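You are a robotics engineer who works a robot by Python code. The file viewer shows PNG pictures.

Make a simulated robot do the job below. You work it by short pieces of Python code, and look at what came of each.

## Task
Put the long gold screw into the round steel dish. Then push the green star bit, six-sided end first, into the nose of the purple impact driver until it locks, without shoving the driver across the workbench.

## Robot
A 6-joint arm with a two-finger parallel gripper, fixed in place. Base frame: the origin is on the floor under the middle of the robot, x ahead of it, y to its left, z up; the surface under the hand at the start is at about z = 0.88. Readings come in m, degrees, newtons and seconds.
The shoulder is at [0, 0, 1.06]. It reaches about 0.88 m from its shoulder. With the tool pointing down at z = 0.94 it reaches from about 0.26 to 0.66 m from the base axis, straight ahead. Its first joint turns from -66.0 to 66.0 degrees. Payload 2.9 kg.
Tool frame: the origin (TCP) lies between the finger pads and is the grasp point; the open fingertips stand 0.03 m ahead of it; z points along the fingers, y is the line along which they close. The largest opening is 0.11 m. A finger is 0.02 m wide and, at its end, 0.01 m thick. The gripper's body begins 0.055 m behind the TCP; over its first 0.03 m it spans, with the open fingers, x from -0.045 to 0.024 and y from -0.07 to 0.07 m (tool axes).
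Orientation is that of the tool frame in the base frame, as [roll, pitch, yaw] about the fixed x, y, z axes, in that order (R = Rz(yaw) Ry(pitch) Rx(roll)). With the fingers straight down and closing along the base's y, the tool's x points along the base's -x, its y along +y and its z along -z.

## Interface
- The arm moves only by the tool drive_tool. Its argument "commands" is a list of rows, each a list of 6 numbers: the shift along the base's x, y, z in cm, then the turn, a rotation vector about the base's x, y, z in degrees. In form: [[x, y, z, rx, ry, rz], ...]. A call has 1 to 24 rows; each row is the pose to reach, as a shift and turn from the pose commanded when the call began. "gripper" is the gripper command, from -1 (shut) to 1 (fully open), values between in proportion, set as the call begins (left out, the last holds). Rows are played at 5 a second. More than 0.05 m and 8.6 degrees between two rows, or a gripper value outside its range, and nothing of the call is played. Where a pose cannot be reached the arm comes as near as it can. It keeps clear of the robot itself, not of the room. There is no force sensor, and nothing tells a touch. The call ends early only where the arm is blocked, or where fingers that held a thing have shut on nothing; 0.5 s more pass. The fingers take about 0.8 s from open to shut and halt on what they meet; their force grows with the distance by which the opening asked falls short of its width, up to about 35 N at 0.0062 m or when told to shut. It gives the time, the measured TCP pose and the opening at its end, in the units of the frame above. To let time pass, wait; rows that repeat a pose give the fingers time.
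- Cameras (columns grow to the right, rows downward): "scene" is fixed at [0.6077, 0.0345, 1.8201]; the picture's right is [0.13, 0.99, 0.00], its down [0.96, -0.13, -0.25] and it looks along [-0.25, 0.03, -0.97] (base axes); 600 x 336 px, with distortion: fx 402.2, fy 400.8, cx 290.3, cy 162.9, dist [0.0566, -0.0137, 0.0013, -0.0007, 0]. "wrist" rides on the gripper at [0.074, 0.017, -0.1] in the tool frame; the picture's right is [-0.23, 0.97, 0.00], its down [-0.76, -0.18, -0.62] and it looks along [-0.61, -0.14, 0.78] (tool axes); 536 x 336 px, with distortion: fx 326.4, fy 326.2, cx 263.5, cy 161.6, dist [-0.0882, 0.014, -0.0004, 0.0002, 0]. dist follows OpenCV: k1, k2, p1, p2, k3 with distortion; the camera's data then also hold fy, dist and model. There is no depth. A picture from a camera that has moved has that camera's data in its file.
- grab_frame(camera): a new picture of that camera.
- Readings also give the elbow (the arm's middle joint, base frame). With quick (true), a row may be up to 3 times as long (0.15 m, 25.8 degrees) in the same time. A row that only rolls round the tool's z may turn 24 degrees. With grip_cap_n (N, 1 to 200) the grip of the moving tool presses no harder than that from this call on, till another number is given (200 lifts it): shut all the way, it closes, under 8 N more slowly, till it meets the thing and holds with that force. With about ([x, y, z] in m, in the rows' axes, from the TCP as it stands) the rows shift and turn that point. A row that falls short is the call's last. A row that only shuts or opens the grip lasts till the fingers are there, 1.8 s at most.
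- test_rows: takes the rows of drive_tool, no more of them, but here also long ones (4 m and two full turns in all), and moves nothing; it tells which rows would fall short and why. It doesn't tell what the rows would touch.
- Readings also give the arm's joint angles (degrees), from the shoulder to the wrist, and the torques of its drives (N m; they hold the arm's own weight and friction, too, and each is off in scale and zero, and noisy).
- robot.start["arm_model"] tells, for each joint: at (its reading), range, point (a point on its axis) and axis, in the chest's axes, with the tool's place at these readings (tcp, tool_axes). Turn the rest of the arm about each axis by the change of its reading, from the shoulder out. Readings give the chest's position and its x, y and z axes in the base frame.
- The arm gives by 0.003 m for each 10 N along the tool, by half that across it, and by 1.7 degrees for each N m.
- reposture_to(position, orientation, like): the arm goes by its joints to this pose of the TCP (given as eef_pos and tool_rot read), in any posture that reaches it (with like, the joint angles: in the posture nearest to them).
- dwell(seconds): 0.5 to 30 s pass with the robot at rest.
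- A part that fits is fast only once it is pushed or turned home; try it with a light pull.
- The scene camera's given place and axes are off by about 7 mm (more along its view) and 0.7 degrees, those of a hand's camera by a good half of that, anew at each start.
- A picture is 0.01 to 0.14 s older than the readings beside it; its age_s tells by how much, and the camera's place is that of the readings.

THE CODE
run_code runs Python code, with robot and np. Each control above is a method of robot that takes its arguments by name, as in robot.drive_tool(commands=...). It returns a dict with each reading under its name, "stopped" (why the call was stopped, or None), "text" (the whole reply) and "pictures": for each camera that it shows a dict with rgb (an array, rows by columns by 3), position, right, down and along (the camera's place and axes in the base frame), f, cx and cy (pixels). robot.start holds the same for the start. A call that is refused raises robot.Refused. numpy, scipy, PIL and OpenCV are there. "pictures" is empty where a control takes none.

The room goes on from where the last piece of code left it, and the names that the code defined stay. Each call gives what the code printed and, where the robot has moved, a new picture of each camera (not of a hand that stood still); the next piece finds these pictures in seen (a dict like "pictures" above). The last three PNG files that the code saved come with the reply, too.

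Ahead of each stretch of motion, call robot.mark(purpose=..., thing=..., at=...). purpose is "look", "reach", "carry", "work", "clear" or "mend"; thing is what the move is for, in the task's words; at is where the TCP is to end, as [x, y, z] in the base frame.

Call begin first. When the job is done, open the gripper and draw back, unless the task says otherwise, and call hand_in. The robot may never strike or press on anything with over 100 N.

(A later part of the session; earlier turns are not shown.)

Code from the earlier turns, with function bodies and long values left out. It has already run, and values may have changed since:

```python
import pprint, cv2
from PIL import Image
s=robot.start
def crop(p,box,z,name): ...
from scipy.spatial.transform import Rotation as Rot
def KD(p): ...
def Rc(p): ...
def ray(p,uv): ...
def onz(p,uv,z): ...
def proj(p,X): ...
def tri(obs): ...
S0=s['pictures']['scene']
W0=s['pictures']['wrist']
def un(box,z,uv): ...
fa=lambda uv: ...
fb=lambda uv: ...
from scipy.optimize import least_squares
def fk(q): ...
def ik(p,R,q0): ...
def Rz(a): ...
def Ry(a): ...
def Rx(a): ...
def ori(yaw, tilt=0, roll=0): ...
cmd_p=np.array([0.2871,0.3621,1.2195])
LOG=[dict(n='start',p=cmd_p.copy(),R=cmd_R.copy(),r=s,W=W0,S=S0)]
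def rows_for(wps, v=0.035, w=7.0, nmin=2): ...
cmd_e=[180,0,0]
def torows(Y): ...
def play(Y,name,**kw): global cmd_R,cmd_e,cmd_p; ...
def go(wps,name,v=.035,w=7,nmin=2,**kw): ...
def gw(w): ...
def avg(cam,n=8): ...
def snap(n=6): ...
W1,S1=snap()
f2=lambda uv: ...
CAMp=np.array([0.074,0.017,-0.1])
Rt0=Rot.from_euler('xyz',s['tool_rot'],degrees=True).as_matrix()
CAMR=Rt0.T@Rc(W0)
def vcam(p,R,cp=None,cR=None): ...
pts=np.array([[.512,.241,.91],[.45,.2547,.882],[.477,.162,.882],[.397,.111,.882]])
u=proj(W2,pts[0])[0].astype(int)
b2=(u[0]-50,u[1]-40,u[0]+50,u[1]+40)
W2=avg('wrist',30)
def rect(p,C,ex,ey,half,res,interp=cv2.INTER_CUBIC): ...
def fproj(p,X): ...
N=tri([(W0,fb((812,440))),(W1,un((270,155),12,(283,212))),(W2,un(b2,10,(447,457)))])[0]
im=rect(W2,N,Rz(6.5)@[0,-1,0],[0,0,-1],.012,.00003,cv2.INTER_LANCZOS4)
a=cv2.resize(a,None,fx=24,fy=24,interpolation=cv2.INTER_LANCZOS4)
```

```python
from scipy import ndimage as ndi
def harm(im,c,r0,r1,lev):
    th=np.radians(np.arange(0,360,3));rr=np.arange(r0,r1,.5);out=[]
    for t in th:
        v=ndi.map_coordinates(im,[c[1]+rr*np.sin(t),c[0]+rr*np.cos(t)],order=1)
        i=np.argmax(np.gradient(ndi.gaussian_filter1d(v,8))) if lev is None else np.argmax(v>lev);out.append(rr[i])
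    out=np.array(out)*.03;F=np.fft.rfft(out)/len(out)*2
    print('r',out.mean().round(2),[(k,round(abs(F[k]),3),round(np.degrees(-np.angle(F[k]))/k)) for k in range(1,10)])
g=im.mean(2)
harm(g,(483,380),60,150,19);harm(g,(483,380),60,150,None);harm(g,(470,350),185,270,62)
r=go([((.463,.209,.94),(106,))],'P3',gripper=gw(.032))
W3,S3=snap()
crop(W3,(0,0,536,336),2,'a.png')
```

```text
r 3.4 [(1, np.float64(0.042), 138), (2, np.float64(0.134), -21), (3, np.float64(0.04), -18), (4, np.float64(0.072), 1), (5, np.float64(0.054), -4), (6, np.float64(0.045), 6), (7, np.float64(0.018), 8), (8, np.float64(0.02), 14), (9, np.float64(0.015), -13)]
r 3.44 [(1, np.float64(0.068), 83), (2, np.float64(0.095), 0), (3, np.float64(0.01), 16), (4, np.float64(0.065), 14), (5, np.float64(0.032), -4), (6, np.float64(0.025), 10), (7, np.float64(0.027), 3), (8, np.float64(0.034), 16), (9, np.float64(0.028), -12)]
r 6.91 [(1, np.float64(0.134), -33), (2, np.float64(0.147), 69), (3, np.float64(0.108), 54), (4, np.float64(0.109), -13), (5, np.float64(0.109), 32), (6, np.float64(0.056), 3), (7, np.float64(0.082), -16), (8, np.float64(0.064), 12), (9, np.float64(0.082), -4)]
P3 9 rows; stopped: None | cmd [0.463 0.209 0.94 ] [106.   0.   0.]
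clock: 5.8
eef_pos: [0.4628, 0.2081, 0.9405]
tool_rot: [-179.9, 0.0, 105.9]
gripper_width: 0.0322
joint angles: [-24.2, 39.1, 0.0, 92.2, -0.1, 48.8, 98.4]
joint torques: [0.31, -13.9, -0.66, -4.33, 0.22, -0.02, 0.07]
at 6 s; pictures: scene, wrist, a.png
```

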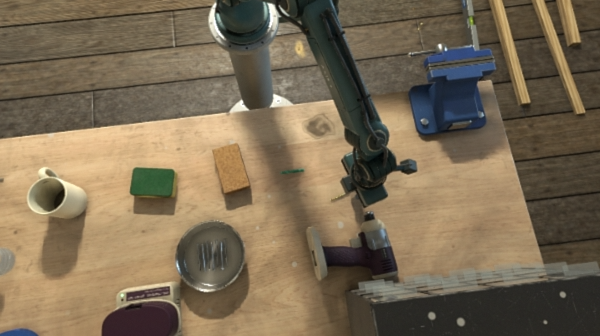

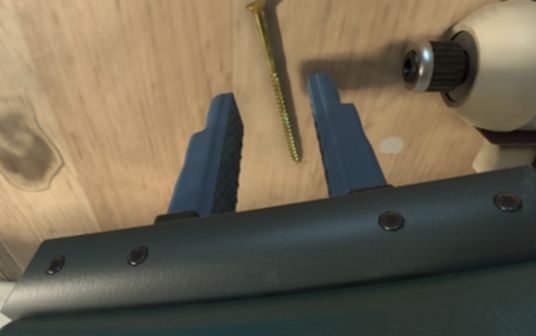

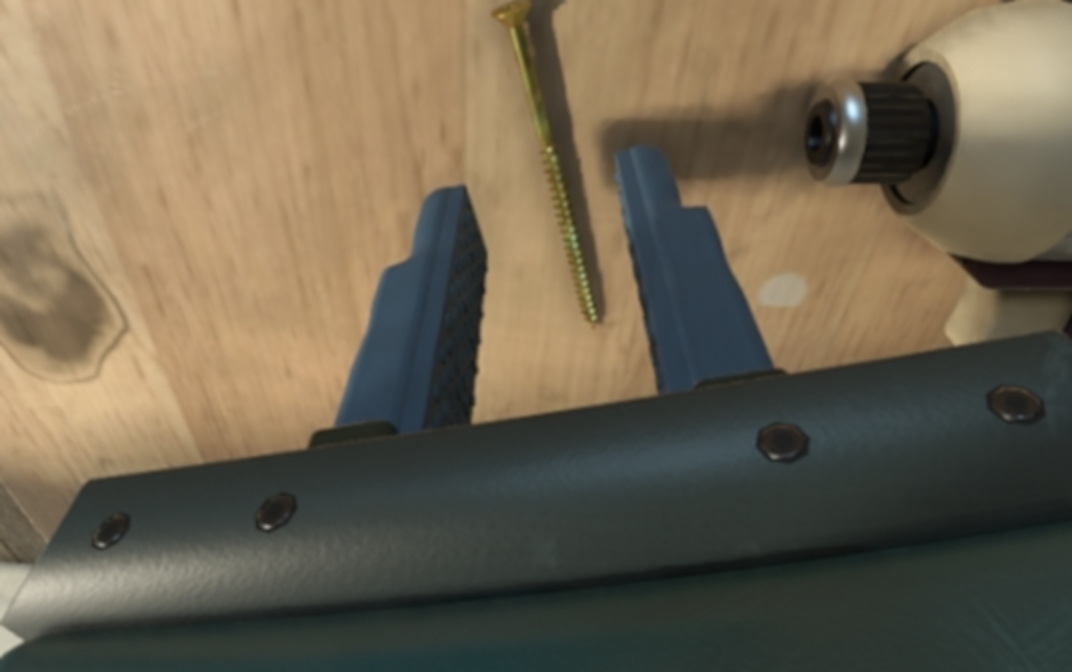

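```python
W3=avg('wrist',20);LOG[-1]['W']=W3
ims=[rect(L['W'],(.44,.18,.878),[0,1,0],[1,0,0],(.18,.15),.0006) for L in LOG]
Image.fromarray(np.clip(np.vstack([np.hstack(ims[:2]),np.hstack(ims[2:])]),0,255).astype(np.uint8)).save('a.png')
def draw(p,box,z,polys,name=None,gain=1.,pts=None):
    a=p.get('rgbf',p['rgb']).astype(np.float32)[max(box[1],0):box[3],max(box[0],0):box[2]]
    o=np.array([max(box[0],0),max(box[1],0)])
    a=np.ascontiguousarray(np.clip(cv2.resize(a,None,fx=z,fy=z,interpolation=cv2.INTER_CUBIC)*gain,0,255).astype(np.uint8))
    cols=[(255,0,0),(255,255,0),(0,255,255),(255,0,255)]
    for i,uv in enumerate(polys):
        q=((np.array(uv)-o+.5)*z-.5)
        cv2.polylines(a,[np.round(q*16).astype(np.int32)],False,cols[i%4],1,cv2.LINE_AA,4)
    if pts is not None:
        for uv in pts:
            q=np.round((np.array(uv)-o+.5)*z-.5).astype(int);cv2.drawMarker(a,(int(q[0]),int(q[1])),(255,0,0),cv2.MARKER_CROSS,12,1)
    if name: Image.fromarray(a).save(name)
    return a
def fingers(c,w):
    return [fproj(c,np.array([[.01,sg*w/2,-.03],[.01,sg*w/2,.03],[.01,sg*(w/2+.01),.03],[.01,sg*w/2,.03],[-.01,sg*w/2,.03],[-.01,sg*w/2,-.03]])) for sg in(-1,1)]
c0=vcam([0,0,0],np.eye(3))
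draw(W1,(90,40,500,240),3,fingers(c0,.11),'b.png')
draw(W3,(150,50,410,230),5,fingers(c0,.0322),'c.png',1.3)
```

```text
at 6 s; pictures: a.png, b.png, c.png
```

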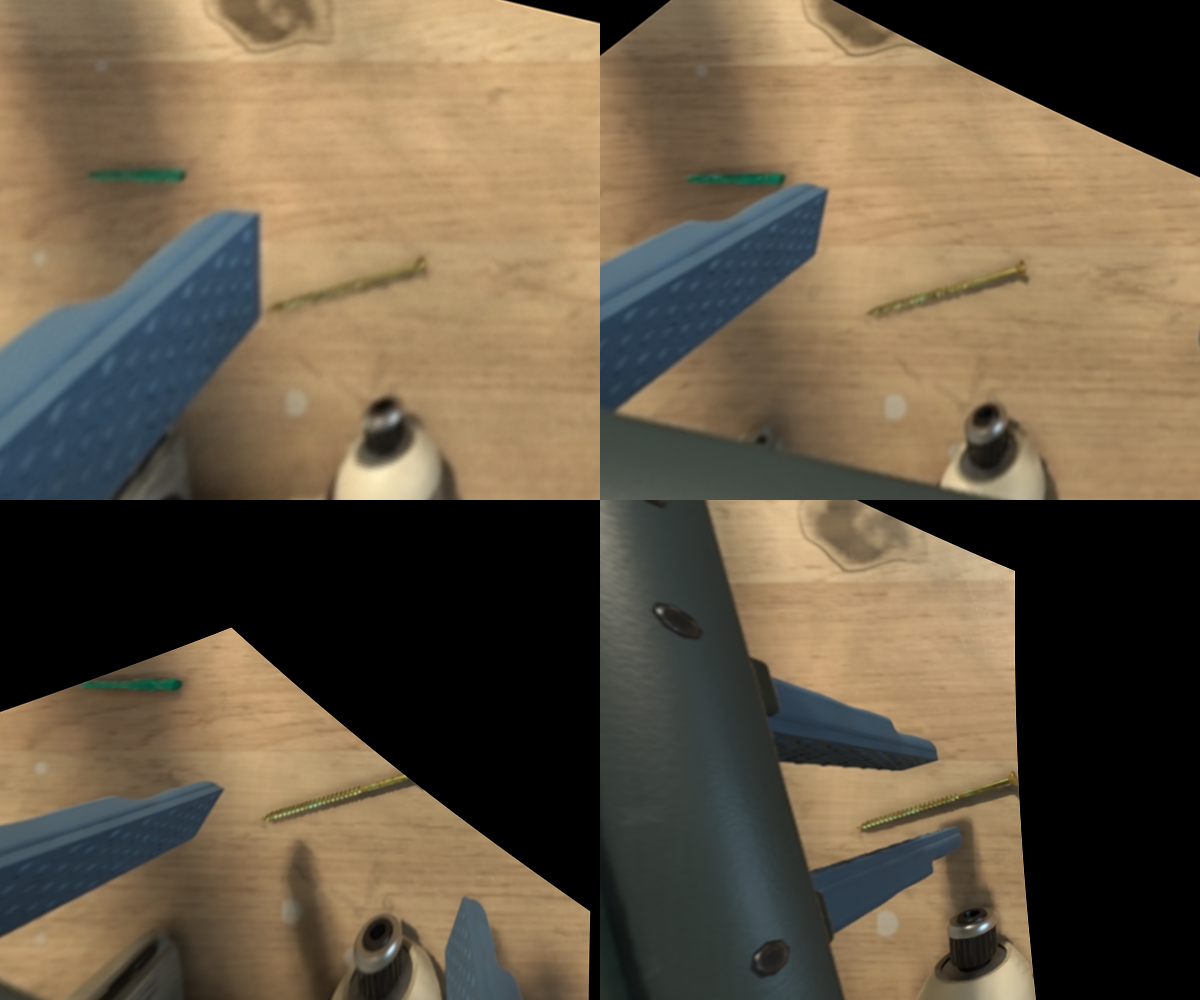

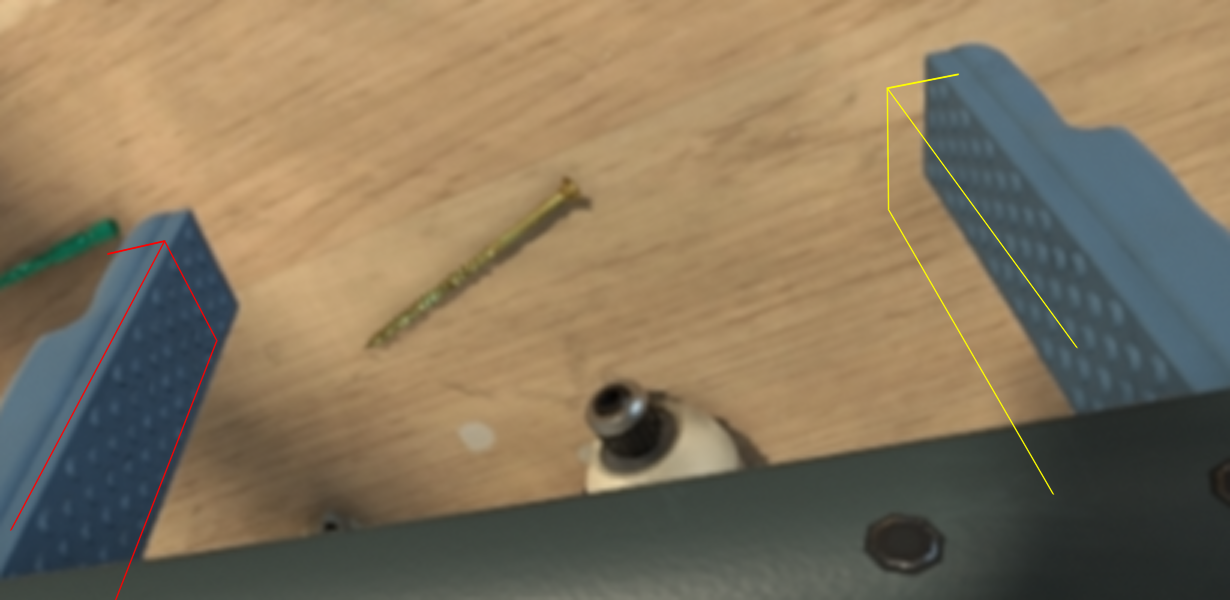

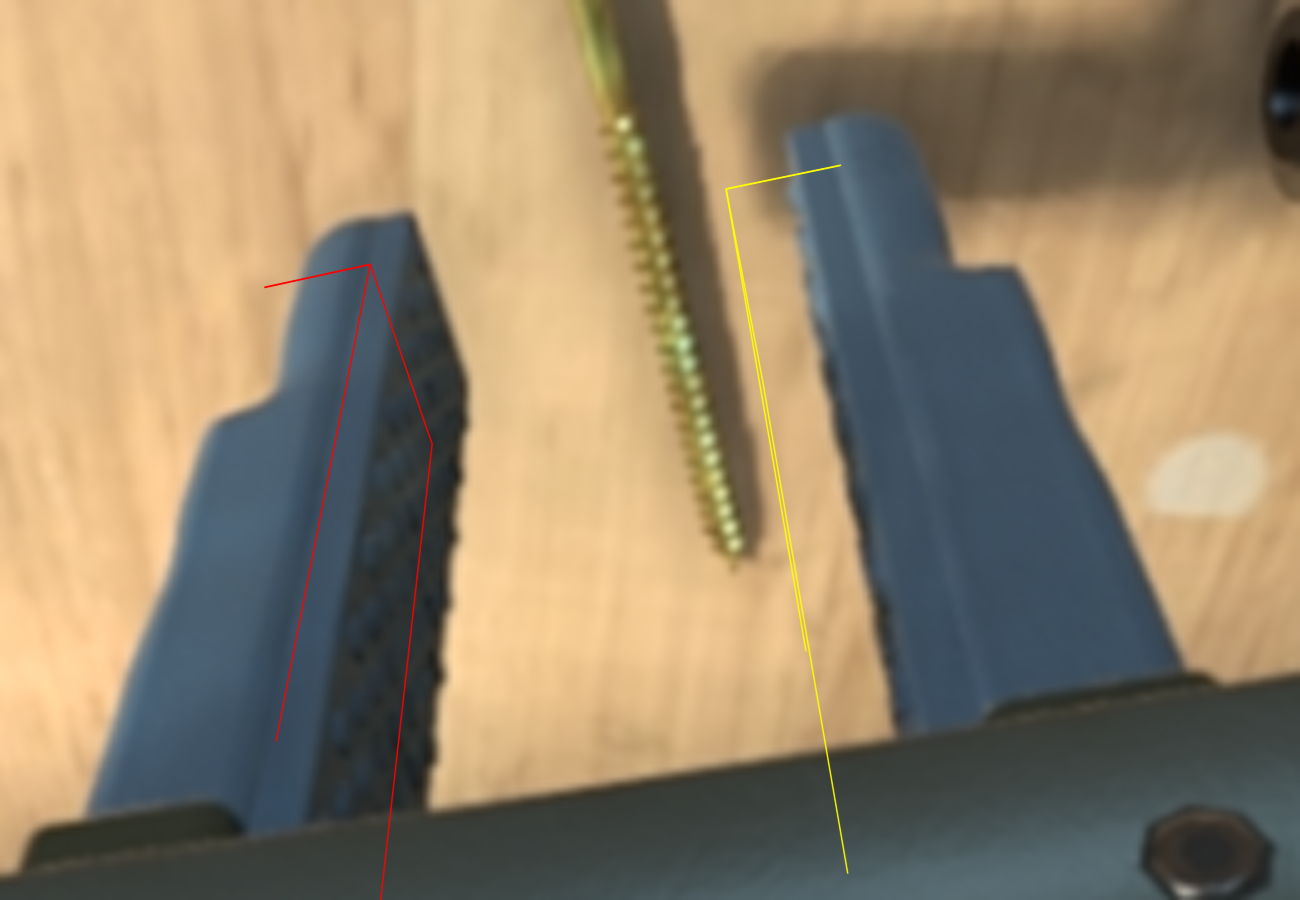

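```python
BODY=np.array([(0,280),(20,250),(36,225),(300,194),(500,158),(536,150),(536,336),(0,336)],np.int32)
def woodmask(p,wrist=True):
    a=cv2.GaussianBlur(p.get('rgbf',p['rgb']).astype(np.float32),(0,0),.8)+1
    gr=a[...,1]/a[...,0];br=a[...,2]/a[...,0]
    m=((gr>.70)&(gr<.89)&(br>.48)&(br<.76)&(a[...,0]>60)).astype(np.uint8)
    if wrist: cv2.fillPoly(m,[BODY],0)
    m[:2]=0;m[-2:]=0;m[:,:2]=0;m[:,-2:]=0
    return m
def boxpts(a,b): return np.array([[x,y,z] for x in(a[0],b[0]) for y in(a[1],b[1]) for z in(a[2],b[2])])
OBST=[boxpts((.505,.226,.897),(.54,.256,.925)),boxpts((.53,.205,.88),(.68,.285,.943)),boxpts((.55,.07,.88),(.68,.22,.94)),boxpts((.52,.07,.88),(.67,.125,.96)),boxpts((.31,-.125,.878),(.43,-.035,.915)),boxpts((.47,-.22,.878),(.65,-.045,.92)),boxpts((.1,.38,.878),(.37,.6,1.0))]
def hullmask(m,c):
    for B in OBST:
        lo,hi=B.min(0),B.max(0);G=np.stack(np.meshgrid(*[np.linspace(lo[i],hi[i],12) for i in range(3)]),-1).reshape(-1,3)
        Xc=(G-c['position'])@Rc(c);ok=(Xc[:,2]>.02)&(np.hypot(Xc[:,0],Xc[:,1])<1.4*Xc[:,2])
        if ok.sum()>2: cv2.fillConvexPoly(m,cv2.convexHull(fproj(c,G[ok]).astype(np.int32)),0)
    return m
def nrm(p,uv):
    K,D=KD(p);n=cv2.undistortPointsIter(np.array(uv,float).reshape(-1,1,2),K,D,None,None,(3,30,1e-10))[:,0];return np.c_[n,np.ones(len(n))]
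def prior_pose(L):
    r=L['r'];pf,Rf=fk(r['joint angles']);Rr=Rot.from_euler('xyz',r['tool_rot'],degrees=True)
    Rw=Rc(L['W'])@CAMR.T;pw=L['W']['position']-Rw@CAMp
    return (np.array(r['eef_pos'])+pf+.5*pw)/2.5, Rot.from_matrix([Rr.as_matrix(),Rf,Rw]).mean().as_matrix()
CAMR=Rc(dict(right=[-.2269,.974,0],down=[-.7623,-.178,-.6224],along=[-.6062,-.141,.7827]))
EST=dict(m=np.array([-.003,-.004,0,0,0,0.]),zt=.878,ft=np.array([.03,.01]),d={})
def rv(v): return Rot.from_rotvec(v).as_matrix()
def mount(m=None):
    m=EST['m'] if m is None else m
    return CAMp+m[:3],rv(m[3:])@CAMR
def pose(i,d=None):
    L=LOG[i]
    if 'pp' not in L: L['pp']=prior_pose(L)
    d=EST['d'].get(i,np.zeros(6)) if d is None else d
    return L['pp'][0]+d[:3],rv(d[3:])@L['pp'][1]
def cam(i):
    i%=len(LOG);c=vcam(*pose(i),*mount());W=LOG[i]['W'];c['rgb']=W['rgb'];c['rgbf']=W.get('rgbf',W['rgb']);return c
def tcam(): return vcam([0,0,0],np.eye(3),*mount())
RES=.0004;GC=np.array([.44,.11]);GH=(.27,.19)
def plane(i):
    c=cam(i);C=(*GC,EST['zt']);g=np.log(rect(c,C,[0,1,0],[1,0,0],GH,RES).clip(5).mean(2))
    cm=dict(c);cm['rgbf']=hullmask(woodmask(c),c).astype(np.float32)
    m=rect(cm,C,[0,1,0],[1,0,0],GH,RES,cv2.INTER_LINEAR)>.99
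    A,B=np.meshgrid(np.arange(-GH[0],GH[0],RES),np.arange(-GH[1],GH[1],RES));Xc=(np.stack([GC[0]+B,GC[1]+A,0*A+EST['zt']],-1)-c['position'])@Rc(c)
    m&=(Xc[...,2]>.02)&(np.hypot(Xc[...,0],Xc[...,1])<1.2*Xc[...,2])
    m=cv2.erode(m.astype(np.uint8),np.ones((15,15),np.uint8))
    dist=np.linalg.norm(Xc,axis=2);px=Xc[...,2]/326*np.sqrt(dist/(c['position'][2]-EST['zt']))
    return dict(c=c,g=g.astype(np.float32),m=m,px=px)
def match(A,B,search=12,h=24,step=20,thr=.6):
    both=(A['m']&B['m'])
    if both.sum()<3000: return None
    pa,pb=np.median(A['px'][both>0])/RES,np.median(B['px'][both>0])/RES;pm=max(pa,pb)
    def bp(P,p):
        sg=np.sqrt(max((1.15*pm)**2-p**2,.1));m=P['m'].astype(np.float32)
        G=lambda s_:cv2.GaussianBlur(P['g']*m,(0,0),s_)/(cv2.GaussianBlur(m,(0,0),s_)+1e-6)
        return np.clip((G(sg)-G(sg+2.2*pm))*m,-.05,.05)
    a,b=bp(A,pa),bp(B,pb);out=[];H,Wd=a.shape;k=h+search
    for y in range(k,H-k,step):
        for x in range(k,Wd-k,step):
            if both[y-h:y+h+1,x-h:x+h+1].mean()<.97: continue
            R=cv2.matchTemplate(b[y-k:y+k+1,x-k:x+k+1],a[y-h:y+h+1,x-h:x+h+1],cv2.TM_CCOEFF_NORMED)
            j,i=np.unravel_index(R.argmax(),R.shape)
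            if R[j,i]<thr or min(i,j)==0 or max(i,j)==2*search: continue
            q=R[j-1:j+2,i-1:i+2].astype(float);gx=(q[1,2]-q[1,0])/2;gy=(q[2,1]-q[0,1])/2;xy=(q[2,2]+q[0,0]-q[0,2]-q[2,0])/4
            Hs=-np.array([[q[2,1]+q[0,1]-2*q[1,1],xy],[xy,q[1,2]+q[1,0]-2*q[1,1]]])
            w,V=np.linalg.eigh(Hs)
            if w[0]<=1e-4: continue
            dd=np.linalg.solve(Hs,[gy,gx])
            if abs(dd).max()>1.5: continue
            Xa=np.array([GC[0]-GH[1]+y*RES,GC[1]-GH[0]+x*RES,EST['zt']]);Xb=Xa+np.r_[(np.array([j,i])-search+dd)*RES,0]
            Wt=(V*np.sqrt(w/(1.05-R[j,i])*8/pm)).T/RES
            out.append((Xa,Xb,Wt))
    if len(out)<4: return None
    return nrm(A['c'],fproj(A['c'],np.array([o[0] for o in out]))),nrm(B['c'],fproj(B['c'],np.array([o[1] for o in out]))),np.array([o[2] for o in out])
f1=lambda uv:un((90,40),3,uv);f3=lambda uv:un((150,50),5,uv)
FOBS=[((1,-.055),f1((190,208))),((-1,-.055),f1((239,305))),((1,.055),f1((925,55))),((-1,.055),f1((924,174))),((1,-.0161),f3((413,211))),((-1,-.0161),f3((469,382))),((1,.0161),f3((787,131)))]
MATCH={}
def ba(ids,sp=.0006,sr=.12):
    def bk(n,p,R,zt):
        d=n@R.T;return (p+d*((zt-p[2])/d[:,2])[:,None])[:,:2]
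    def f(x,split=False):
        cp,cR=mount(x[:6]);zt=x[6];C={};pr=[x[:3]/.005,x[3:6]/np.radians(.45),[(x[7]-.03)/.001,(x[8]-.01)/.001]]
        for k,i in enumerate(ids):
            d=x[9+6*k:15+6*k];p,R=pose(i,d);C[i]=(p+R@cp,R@cR);pr+=[d[:3]/sp,d[3:]/np.radians(sr)]
        ms=[]
        for (i,j),(na,nb,Wt) in MATCH.items():
            if i in C and j in C:
                e=np.einsum('nij,nj->ni',Wt,bk(na,*C[i],zt)-bk(nb,*C[j],zt));q=(e**2).sum(1,keepdims=True)+1e-12
                ms.append((e*np.sqrt(2*np.log1p(q/2)/q)).ravel())
        c=vcam([0,0,0],np.eye(3),cp,cR)
        fo=(fproj(c,np.array([[a*x[8],b,x[7]] for (a,b),_ in FOBS]))-np.array([u for _,u in FOBS]))
        if split: return ms,fo
        return np.concatenate(pr+ms+[fo.ravel()/.5])
    x0=np.r_[EST['m'],EST['zt'],EST['ft'],np.concatenate([EST['d'].get(i,np.zeros(6)) for i in ids])]
    r=least_squares(f,x0,x_scale=1e-3,max_nfev=40);x=r.x
    EST.update(m=x[:6],zt=x[6],ft=x[7:9]);
    for k,i in enumerate(ids): EST['d'][i]=x[9+6*k:15+6*k]
    sd=np.sqrt(np.diag(np.linalg.inv(r.jac.T@r.jac)));ms,fo=f(x,True)
    print('mount mm',x[:3]*1e3,'deg',np.degrees(x[3:6]),'zt',x[6].round(4),'ft',x[7:9],'sd',(sd[:9]*1e3).round(2))
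    print('match',[(k,len(m)//2,float(np.median(abs(m)).round(2))) for k,m in zip(MATCH,ms)],'fingers',abs(fo).max().round(2))
def rematch(ids,new=None,**kw):
    P={i:plane(i) for i in ids}
    for i in ids:
        for j in ids:
            if i<j and (new is None or i in new or j in new):
                m=match(P[i],P[j],**kw);MATCH.pop((i,j),None)
                if m: MATCH[i,j]=m
def showd(ids):
    for i in ids: print(i,LOG[i]['n'],'dev mm',(EST['d'][i][:3]*1e3).round(2),np.degrees(EST['d'][i][3:]).round(2),'vs cmd',((pose(i)[0]-LOG[i]['p'])*1e3).round(2),np.degrees(Rot.from_matrix(pose(i)[1]@LOG[i]['R'].T).as_rotvec()).round(2))
IDS=[0,1,2,3]
ba(IDS);rematch(IDS,search=16);ba(IDS);rematch(IDS,search=5);ba(IDS);showd(IDS)
```

```text
Traceback (most recent call last):
  File "code10", line 110, in <module>
    ba(IDS);rematch(IDS,search=16);ba(IDS);rematch(IDS,search=5);ba(IDS);showd(IDS)
    ~~^^^^^
  File "code10", line 97, in ba
    sd=np.sqrt(np.diag(np.linalg.inv(r.jac.T@r.jac)));ms,fo=f(x,True)
                       ~~~~~~~~~~~~~^^^^^^^^^^^^^^^
numpy.linalg.LinAlgError: Singular matrix
at 6 s; pictures: none, as the robot has not moved
```

```python
print(EST['m'],EST['zt']);EST['zt']=.878
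rematch(IDS,search=16);ba(IDS);rematch(IDS,search=5);ba(IDS);rematch(IDS,search=4);ba(IDS);showd(IDS)
ims=[rect(cam(i),(.44,.18,EST['zt']),[0,1,0],[1,0,0],(.18,.15),.0006) for i in IDS]
Image.fromarray(np.clip(np.vstack([np.hstack(ims[:2]),np.hstack(ims[2:])]),0,255).astype(np.uint8)).save('a.png')
draw(W3,(390,20,500,120),10,[],'b.png',1.6)
```

```text
[-0.0041 -0.0042 -0.0008  0.0101 -0.0027 -0.0008] -5.2720202458871
mount mm [-2.8452 -3.8468 -0.6653] deg [ 0.6555 -0.6899  0.0732] zt 0.8786 ft [0.0296 0.0094] sd [0.24 0.26 0.94 1.28 1.36 1.84 1.12 0.91 0.1 ]
match [((0, 1), 646, 0.14), ((0, 2), 99, 0.2), ((0, 3), 199, 0.22), ((1, 2), 99, 0.11), ((1, 3), 165, 0.13), ((2, 3), 8, 0.14)] fingers 1.27
mount mm [-2.7795 -3.8351 -0.6274] deg [ 0.6588 -0.7178  0.0754] zt 0.8785 ft [0.0296 0.0094] sd [0.24 0.26 0.94 1.27 1.34 1.84 1.12 0.91 0.1 ]
match [((0, 1), 639, 0.14), ((0, 2), 108, 0.2), ((0, 3), 200, 0.22), ((1, 2), 110, 0.12), ((1, 3), 174, 0.15), ((2, 3), 7, 0.29)] fingers 1.27
mount mm [-2.7799 -3.8275 -0.6234] deg [ 0.6606 -0.718   0.0777] zt 0.8785 ft [0.0296 0.0094] sd [0.24 0.26 0.94 1.27 1.34 1.84 1.12 0.91 0.1 ]
match [((0, 1), 632, 0.14), ((0, 2), 104, 0.17), ((0, 3), 199, 0.23), ((1, 2), 108, 0.13), ((1, 3), 169, 0.14), ((2, 3), 7, 0.23)] fingers 1.27
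0 start dev mm [-0.04 -0.4  -0.33] [-0.01  0.03 -0.05] vs cmd [ 0.33 -0.57 -0.37] [-0.05  0.09 -0.05]
1 P1 dev mm [-0.14 -0.48  0.08] [-0.05  0.04 -0.07] vs cmd [ 1.08 -0.86  0.53] [ 0.15  0.26 -0.13]
2 P2 dev mm [-0.5   0.13 -0.06] [ 0.    0.01 -0.04] vs cmd [ 0.51 -1.52  0.27] [0.1  0.15 0.07]
3 P3 dev mm [0.69 0.76 0.31] [-0.06 -0.11  0.07] vs cmd [0.73 0.14 1.16] [-0.06  0.04 -0.06]
at 6 s; pictures: a.png, b.png
```

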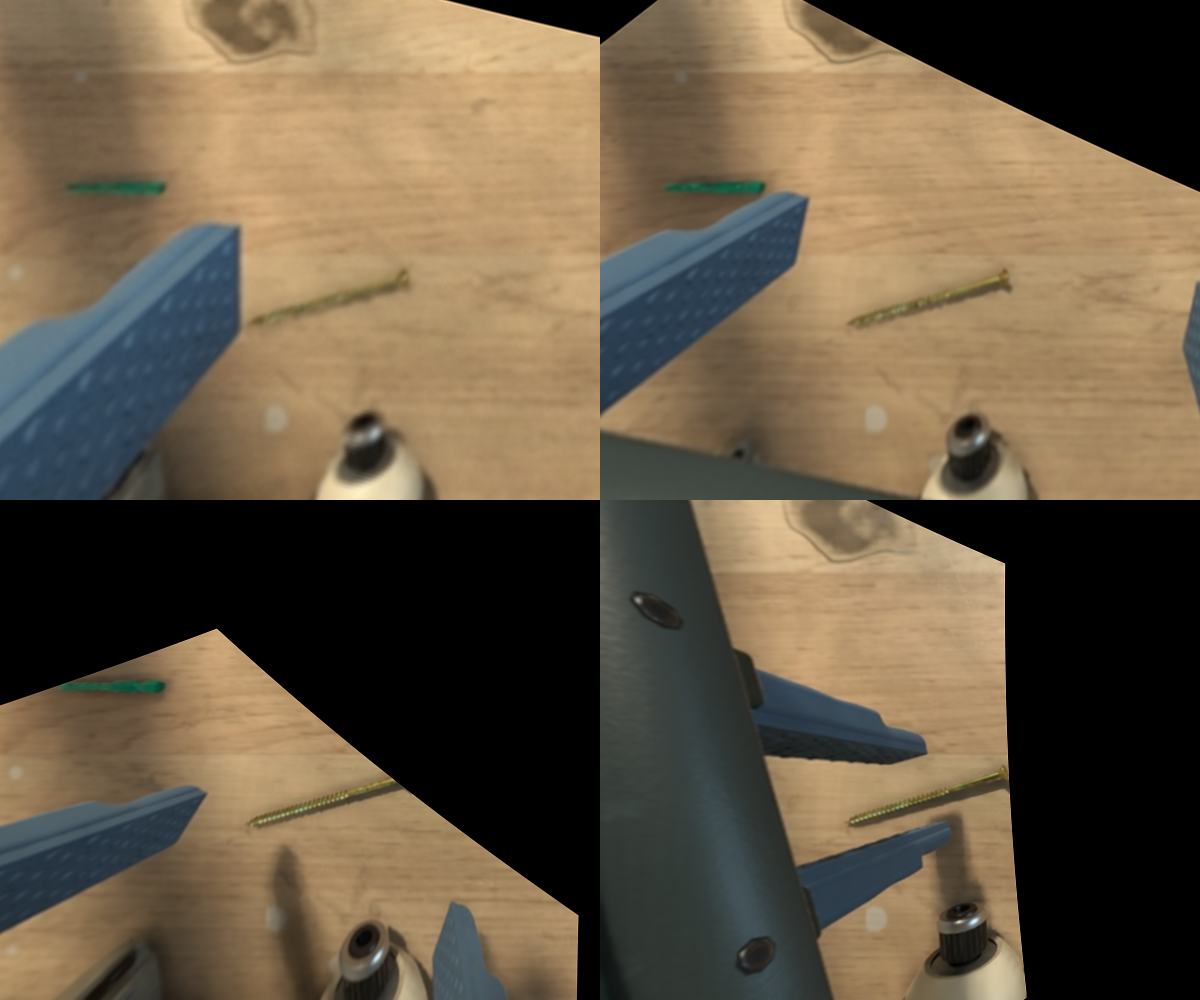

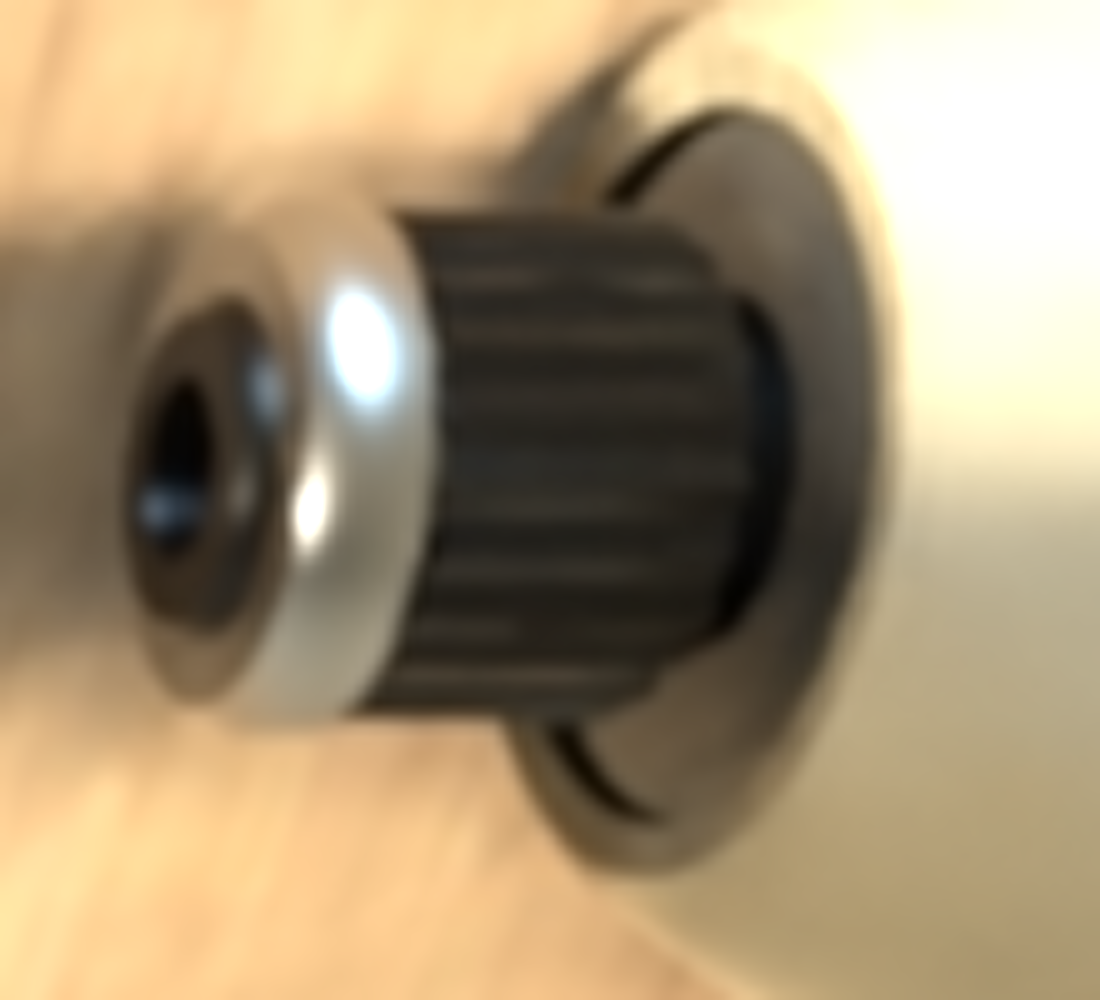

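```python
print(tri([(cam(1),un((270,155),12,(283,212))),(cam(2),un(b2,10,(447,457))),(cam(3),un((390,20),10,(177,460)))]))
hd=tri([(cam(1),f2((561,206))),(cam(3),f2((512,10)))]);tp=tri([(cam(1),f2((425,311))),(cam(2),f2((398,216))),(cam(3),f2((594,327)))])
print(hd,tp)
hd=hd[0];tp=tp[0];dv=hd-tp;ya=np.degrees(np.arctan2(dv[1],dv[0]));G=tp+.56*dv;print(ya,G,np.linalg.norm(dv))
assert abs(ya-106)<4 and np.linalg.norm(G[:2]-cmd_p[:2])<.012
robot.mark(purpose='reach',thing='long gold screw',at=[float(G[0]),float(G[1]),0.9085])
r=go([((G[0]-.0006,G[1]+.0003,.9085),(ya,))],'P4',v=.015)
W4,S4=snap()
IDS.append(4);rematch(IDS,new=[4],search=8);ba(IDS);showd(IDS)
crop(W4,(0,0,536,336),2,'a.png')
```

```text
(array([0.5217, 0.228 , 0.9059]), [array([-0.1, -0.1]), array([ 0.3, -0. ]), array([0.1, 0.2])])
(array([0.4537, 0.2439, 0.8833]), [array([-0.1,  0. ]), array([-0. , -0.2])]) (array([0.4828, 0.1503, 0.8813]), [array([-0.1,  0.4]), array([-0.3,  0.3]), array([-0.2, -1. ])])
107.25870911951536 [0.4665 0.2027 0.8824] 0.09801829108304255
P4 4 rows; stopped: None | cmd [0.4659 0.203  0.9085] [107.3   0.    0. ]
clock: 7.1
eef_pos: [0.4666, 0.2029, 0.9096]
tool_rot: [-180.0, 0.0, 107.3]
gripper_width: 0.0318
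joint angles: [-23.6, 42.2, 0.0, 93.0, -0.1, 44.8, 96.3]
joint torques: [0.15, -12.67, -0.73, -3.19, 0.33, -0.55, -0.02]

mount mm [-2.7551 -3.7982 -0.7837] deg [ 0.6593 -0.7149  0.097 ] zt 0.8785 ft [0.0295 0.0094] sd [0.22 0.23 0.93 1.12 1.15 1.8  1.05 0.91 0.1 ]
match [((0, 1), 632, 0.14), ((0, 2), 104, 0.18), ((0, 3), 199, 0.22), ((1, 2), 108, 0.13), ((1, 3), 169, 0.13), ((2, 3), 7, 0.29), ((0, 4), 121, 0.19), ((1, 4), 121, 0.11), ((3, 4), 117, 0.08)] fingers 1.3
0 start dev mm [-0.12 -0.42 -0.45] [-0.01  0.05 -0.04] vs cmd [ 0.25 -0.59 -0.49] [-0.05  0.11 -0.05]
1 P1 dev mm [-0.31 -0.55 -0.06] [-0.05  0.05 -0.07] vs cmd [ 0.91 -0.93  0.39] [ 0.15  0.28 -0.13]
2 P2 dev mm [-0.67  0.02 -0.21] [-0.    0.02 -0.03] vs cmd [ 0.34 -1.63  0.12] [0.09 0.16 0.08]
3 P3 dev mm [0.46 0.67 0.14] [-0.06 -0.09  0.07] vs cmd [0.5  0.04 0.99] [-0.06  0.06 -0.05]
4 P4 dev mm [0.64 0.29 0.58] [-0.02 -0.06 -0.05] vs cmd [1.16 0.87 2.13] [-0.02  0.02 -0.01]
at 7 s; pictures: scene, wrist, a.png
```

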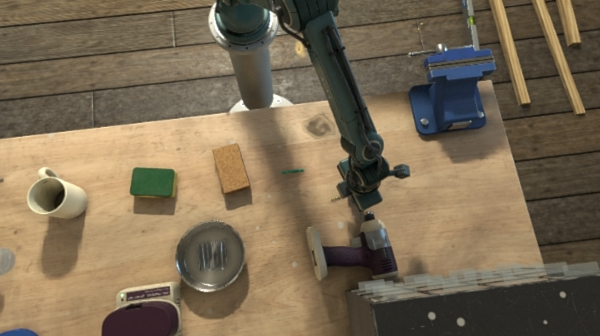

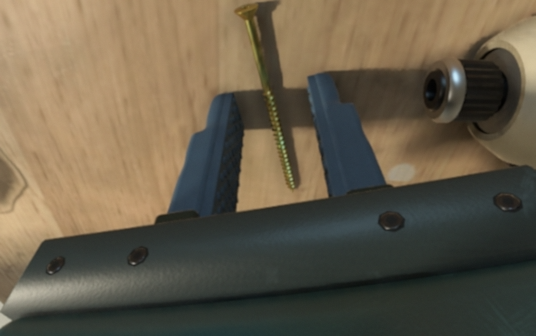

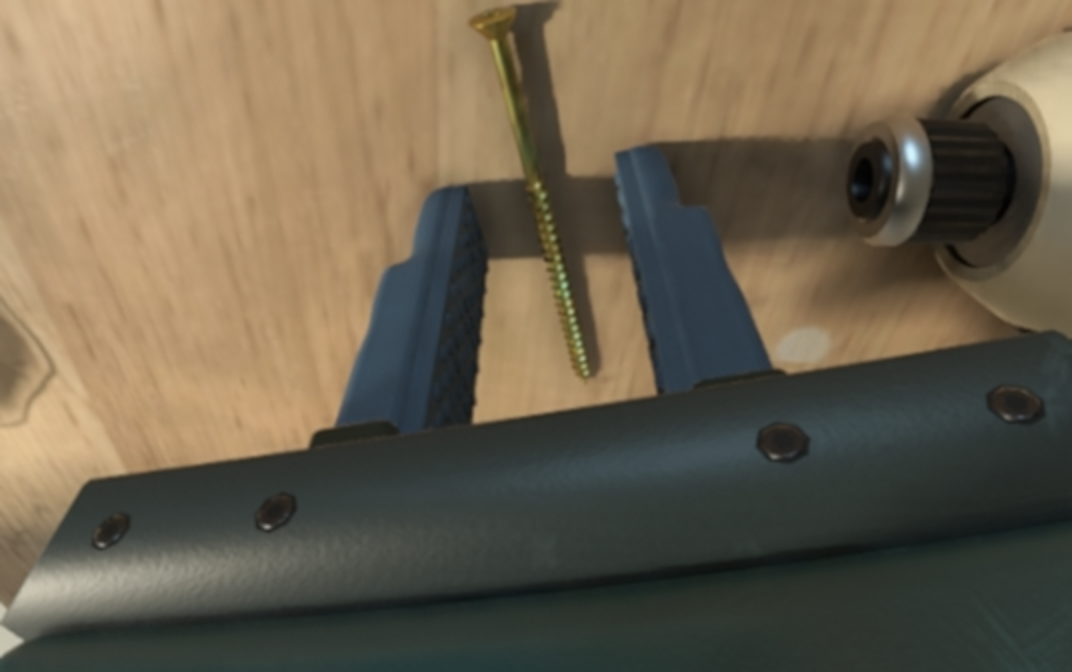

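```python
W4=avg('wrist',20);LOG[-1]['W']=W4
p,R=pose(4);c=cam(4)
pl=[]
for sg in(-1,1):
    X=p+R@[.0094,sg*.016,.0295];Y=X.copy();Y[2]=EST['zt'];pl.append(fproj(c,np.array([X,Y])));print(X)
draw(W4,(200,60,350,145),8,pl,'a.png',1.5)
draw(W4,(415,45,525,140),10,[],'b.png',1.8)
```

```text
[0.449  0.2081 0.8811]
[0.4796 0.2176 0.8811]
at 7 s; pictures: a.png, b.png
```

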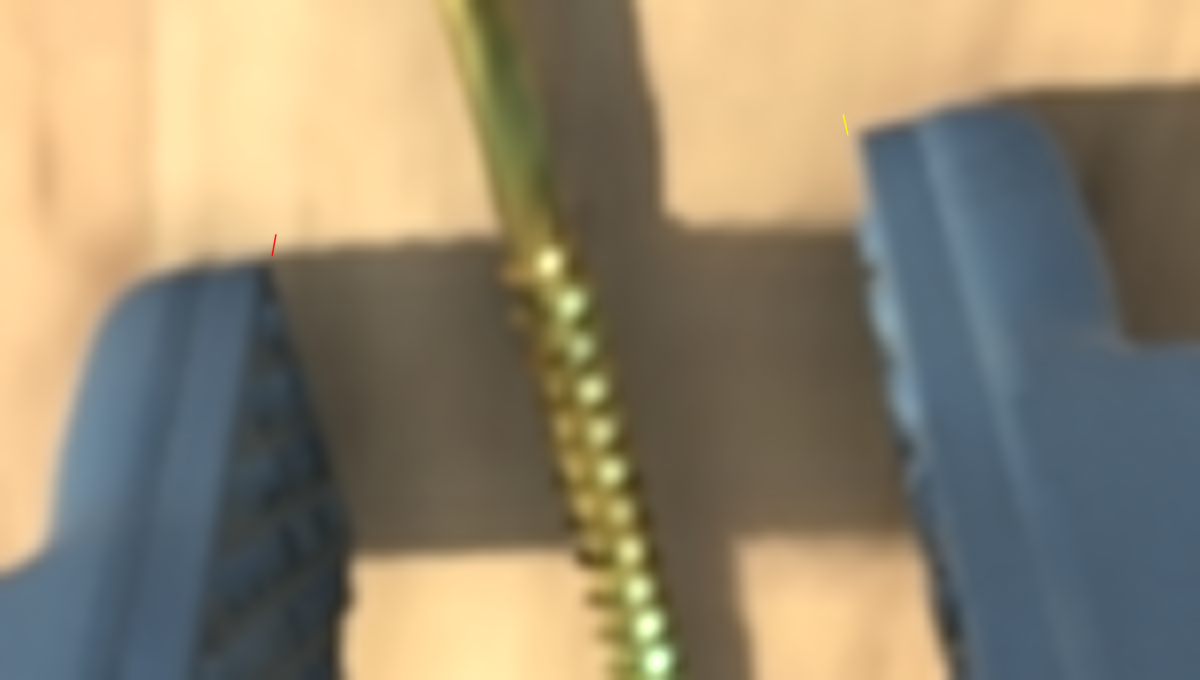

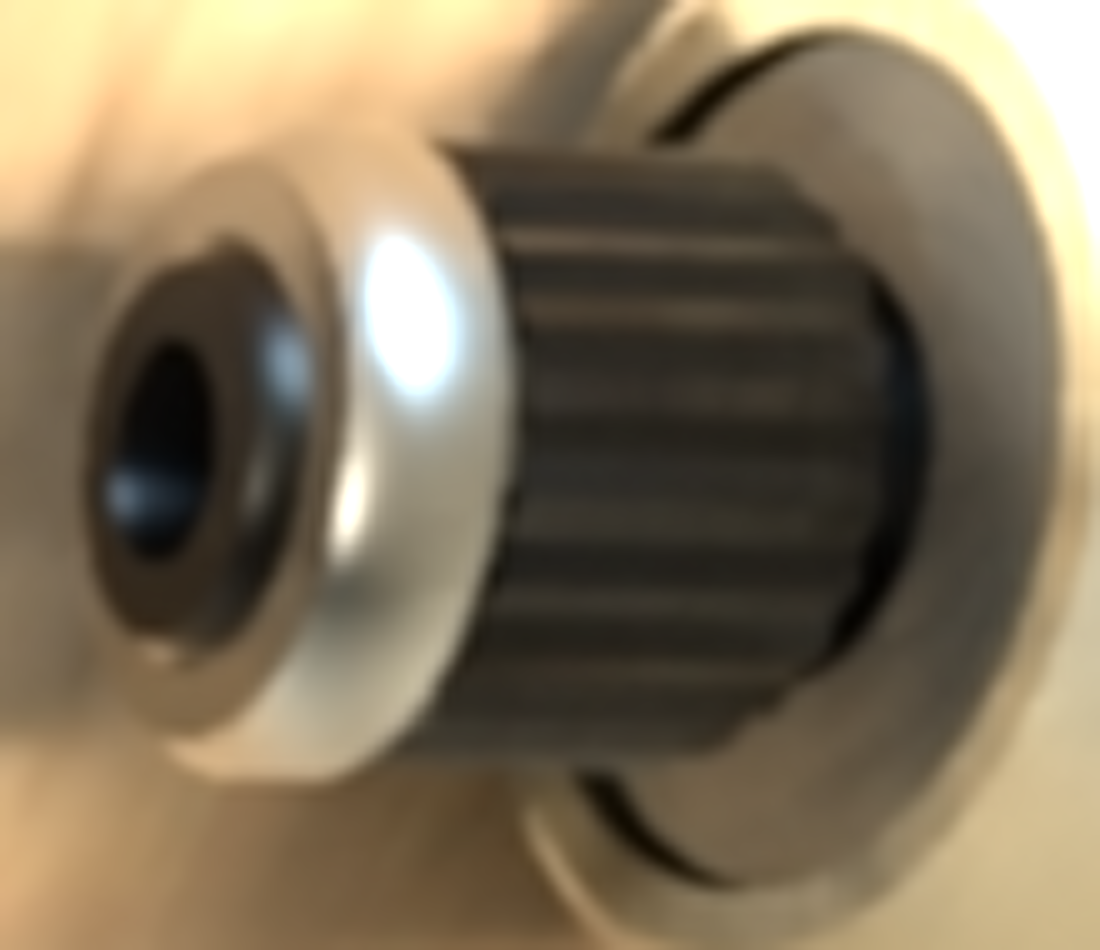

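```python
y=np.r_[cmd_p+[0,0,.0006],cmd_e]
r=play([y],'grip screw',gripper=-1)
W5,S5=snap()
crop(W5,(0,0,536,336),2,'a.png')
# calibrate the scene camera against the wrist map
sp3=lambda *o:tri(list(o))[0]
X=np.array([hd,tp,onz(cam(1),f2((497,371)),EST['zt']),onz(cam(1),f2((94,162)),EST['zt']),onz(cam(2),f2((111,330)),EST['zt']),onz(cam(1),f2((173,271)),.8817),onz(cam(1),f2((256,232)),.8817)])
U=np.array([fa(u) for u in [(647,260),(424,360),(484,509),(118,41),(55,338),(123,197),(266,179)]])
def scam(x,S=None):
    S=S0 if S is None else S;d=dict(S);M=rv(x[3:])@Rc(S0);d.update(position=S0['position']+x[:3],right=M[:,0],down=M[:,1],along=M[:,2]);return d
rs=least_squares(lambda x:np.r_[(fproj(scam(x),X)-U).ravel()/.3,x[:3]/.007,x[3:]/.012],np.zeros(6),x_scale=1e-3);SX=rs.x;print(SX,rs.fun.round(1))
for uv in [(210.3,256),(175.5,256),(245,256)]: print(onz(scam(SX),uv,.88),onz(scam(SX),uv,.91))
```

```text
grip screw 1 rows; stopped: None | cmd [0.4659 0.203  0.9091] [107.3   0.    0. ]
clock: 7.8
eef_pos: [0.4667, 0.2028, 0.9097]
tool_rot: [179.9, 0.0, 107.3]
gripper_width: 0.0027
joint angles: [-23.5, 42.2, 0.0, 93.0, -0.1, 44.8, 96.2]
joint torques: [0.1, -12.43, -0.65, -3.06, 0.37, -0.34, 0.02]

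[ 0.0036  0.     -0.0022  0.0027 -0.0107  0.0011] [ 0.5 -0.5  0.   1.8 -0.1 -0.9  0.6 -0.1  1.  -0.5 -1.1 -0.3 -0.9  0.6
  0.5  0.  -0.3  0.2 -0.9  0.1]
[ 0.572  -0.1384  0.88  ] [ 0.5733 -0.1329  0.91  ]
[ 0.5611 -0.2155  0.88  ] [ 0.5627 -0.2075  0.91  ]
[ 0.5828 -0.061   0.88  ] [ 0.5837 -0.058   0.91  ]
at 8 s; pictures: scene, wrist, a.png
```

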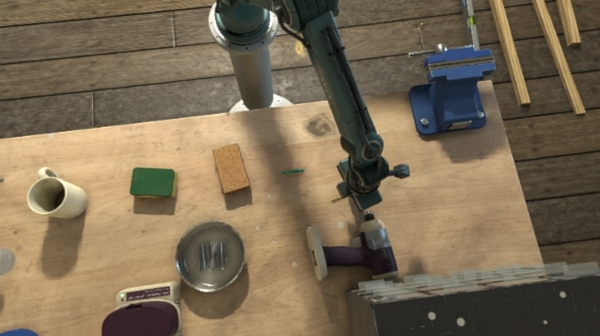

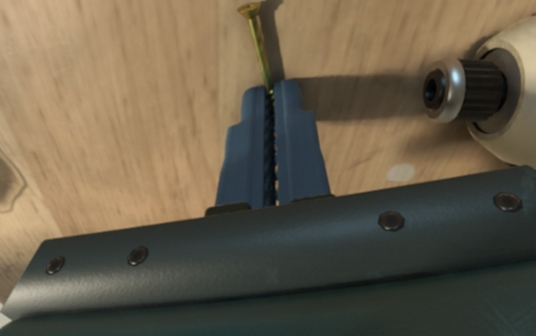

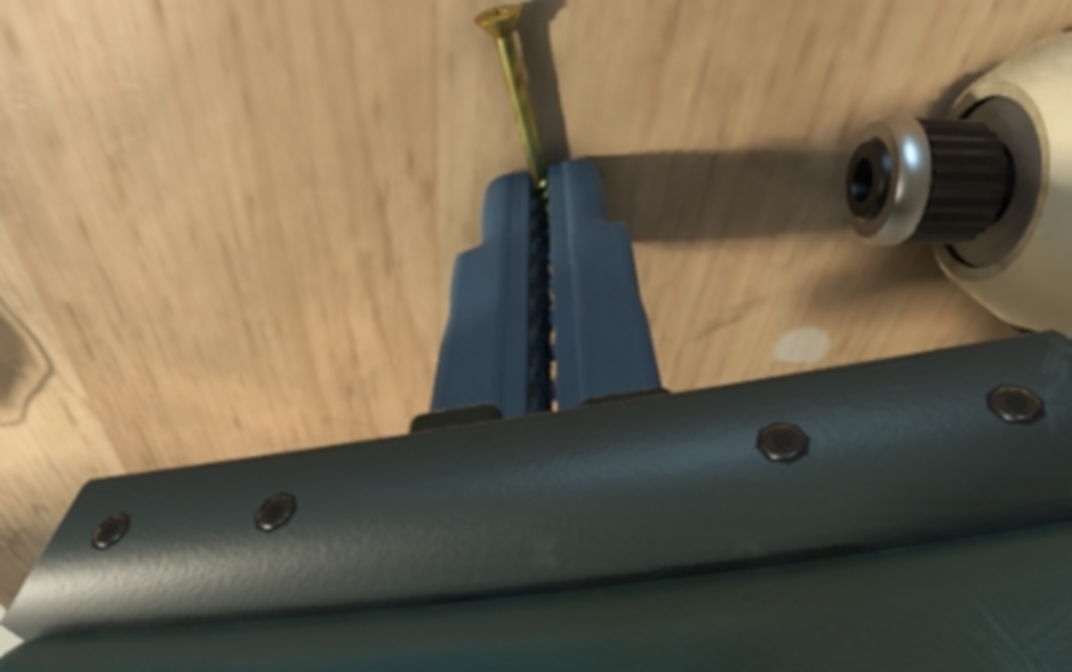

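```python
robot.mark(purpose='carry',thing='long gold screw',at=[0.572,-0.135,0.922])
r=go([((.467,.195,.955),(107,)),((.48,.10,.995),(104,)),((.545,-.07,1.0),(98,)),((.568,-.133,.98),(95,))],'over dish',v=.04)
W6,S6=snap()
crop(W6,(0,0,536,336),2,'a.png')
```

```text
over dish 12 rows; stopped: None | cmd [ 0.568 -0.133  0.98 ] [95.  0.  0.]
clock: 10.7
eef_pos: [0.5671, -0.1353, 0.9786]
tool_rot: [179.8, -0.3, 95.2]
gripper_width: 0.0027
joint angles: [13.5, 47.0, 0.0, 68.6, -0.6, 64.2, 71.8]
joint torques: [-0.12, -16.91, -0.58, -4.47, 0.39, -0.17, -0.03]
at 11 s; pictures: scene, wrist, a.png
```

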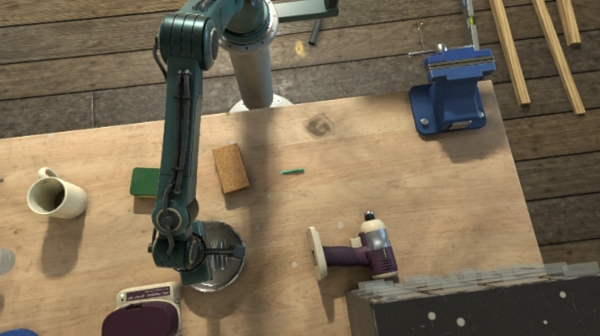

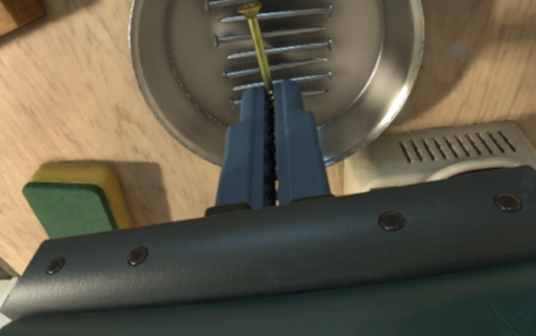

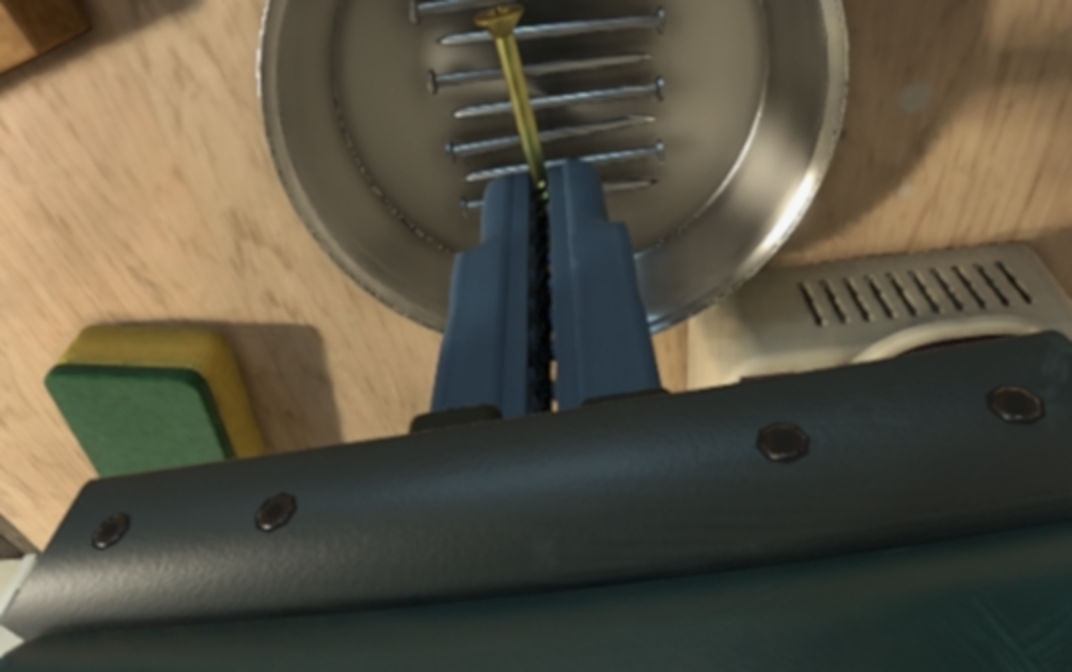

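```python
c=cam(6);sc=scam(SX);fd=lambda uv:un((160,200),8,uv)
print(tri([(c,f2((660,18))),(sc,fd((500,550)))]),tri([(c,f2((660,89))),(sc,fd((432,560)))]),tri([(c,f2((660,150))),(sc,fd((362,568)))]))
def fitc(obs,x0):
    def f(x): return np.concatenate([[np.linalg.norm(onz(p,u,x[2])[:2]-x[:2])-x[3] for u in us] for p,us in obs])
    r=least_squares(f,x0);return r.x,abs(r.fun).max()
print(fitc([(c,[f2(u) for u in[(258,60),(285,190),(370,290),(700,312),(800,232),(848,80)]]),(sc,[fd(u) for u in[(122,490),(680,420),(440,158),(370,738),(600,620),(200,270)]])],[.573,-.135,.91,.075]))
print(fitc([(c,[f2(u) for u in[(333,70),(370,180),(440,245),(680,230),(745,160),(768,70)]]),(sc,[fd(u) for u in[(190,490),(450,210),(380,680),(280,262)]])],[.573,-.135,.89,.06]))
for z in(.88,.92,.96):print(onz(c,f2((690,330)),z),onz(c,f2((1020,243)),z),onz(c,f2((900,325)),z))
```

```text
(array([ 0.6025, -0.1126,  0.893 ]), [array([ 0.1, -0.2]), array([-0.1, -0. ])]) (array([ 0.6021, -0.1313,  0.8951]), [array([ 0.9, -0.9]), array([-0.2, -0.2])]) (array([ 0.6016, -0.1503,  0.8953]), [array([ 0.7, -0.5]), array([-0.1, -0.2])])
(array([ 0.5705, -0.1318,  0.9202,  0.0748]), np.float64(0.002429500103698884))
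(array([ 0.5702, -0.1327,  0.8877,  0.0645]), np.float64(0.0009519062238108333))
[ 0.6142 -0.2364  0.88  ] [ 0.7386 -0.2109  0.88  ] [ 0.7    -0.2456  0.88  ]
[ 0.6061 -0.2019  0.92  ] [ 0.7057 -0.1814  0.92  ] [ 0.6748 -0.2092  0.92  ]
[ 0.5981 -0.1673  0.96  ] [ 0.6728 -0.152   0.96  ] [ 0.6496 -0.1728  0.96  ]
at 11 s; pictures: none, as the robot has not moved
```

```python
robot.mark(purpose='carry',thing='long gold screw',at=[0.570,-0.126,0.930])
r=go([((.570,-.126,.9305),(95,))],'in dish',v=.02)
W7,S7=snap()
crop(W7,(0,0,536,336),2,'a.png')
```

```text
in dish 4 rows; stopped: None | cmd [ 0.57   -0.126   0.9305] [95.  0.  0.]
clock: 11.8
eef_pos: [0.5693, -0.1275, 0.929]
tool_rot: [179.8, -0.3, 95.2]
gripper_width: 0.0027
joint angles: [12.7, 50.5, 0.0, 71.3, -0.4, 58.1, 72.5]
joint torques: [0.52, -16.45, -0.7, -4.81, 0.25, -0.05, 0.01]
at 12 s; pictures: scene, wrist, a.png
```

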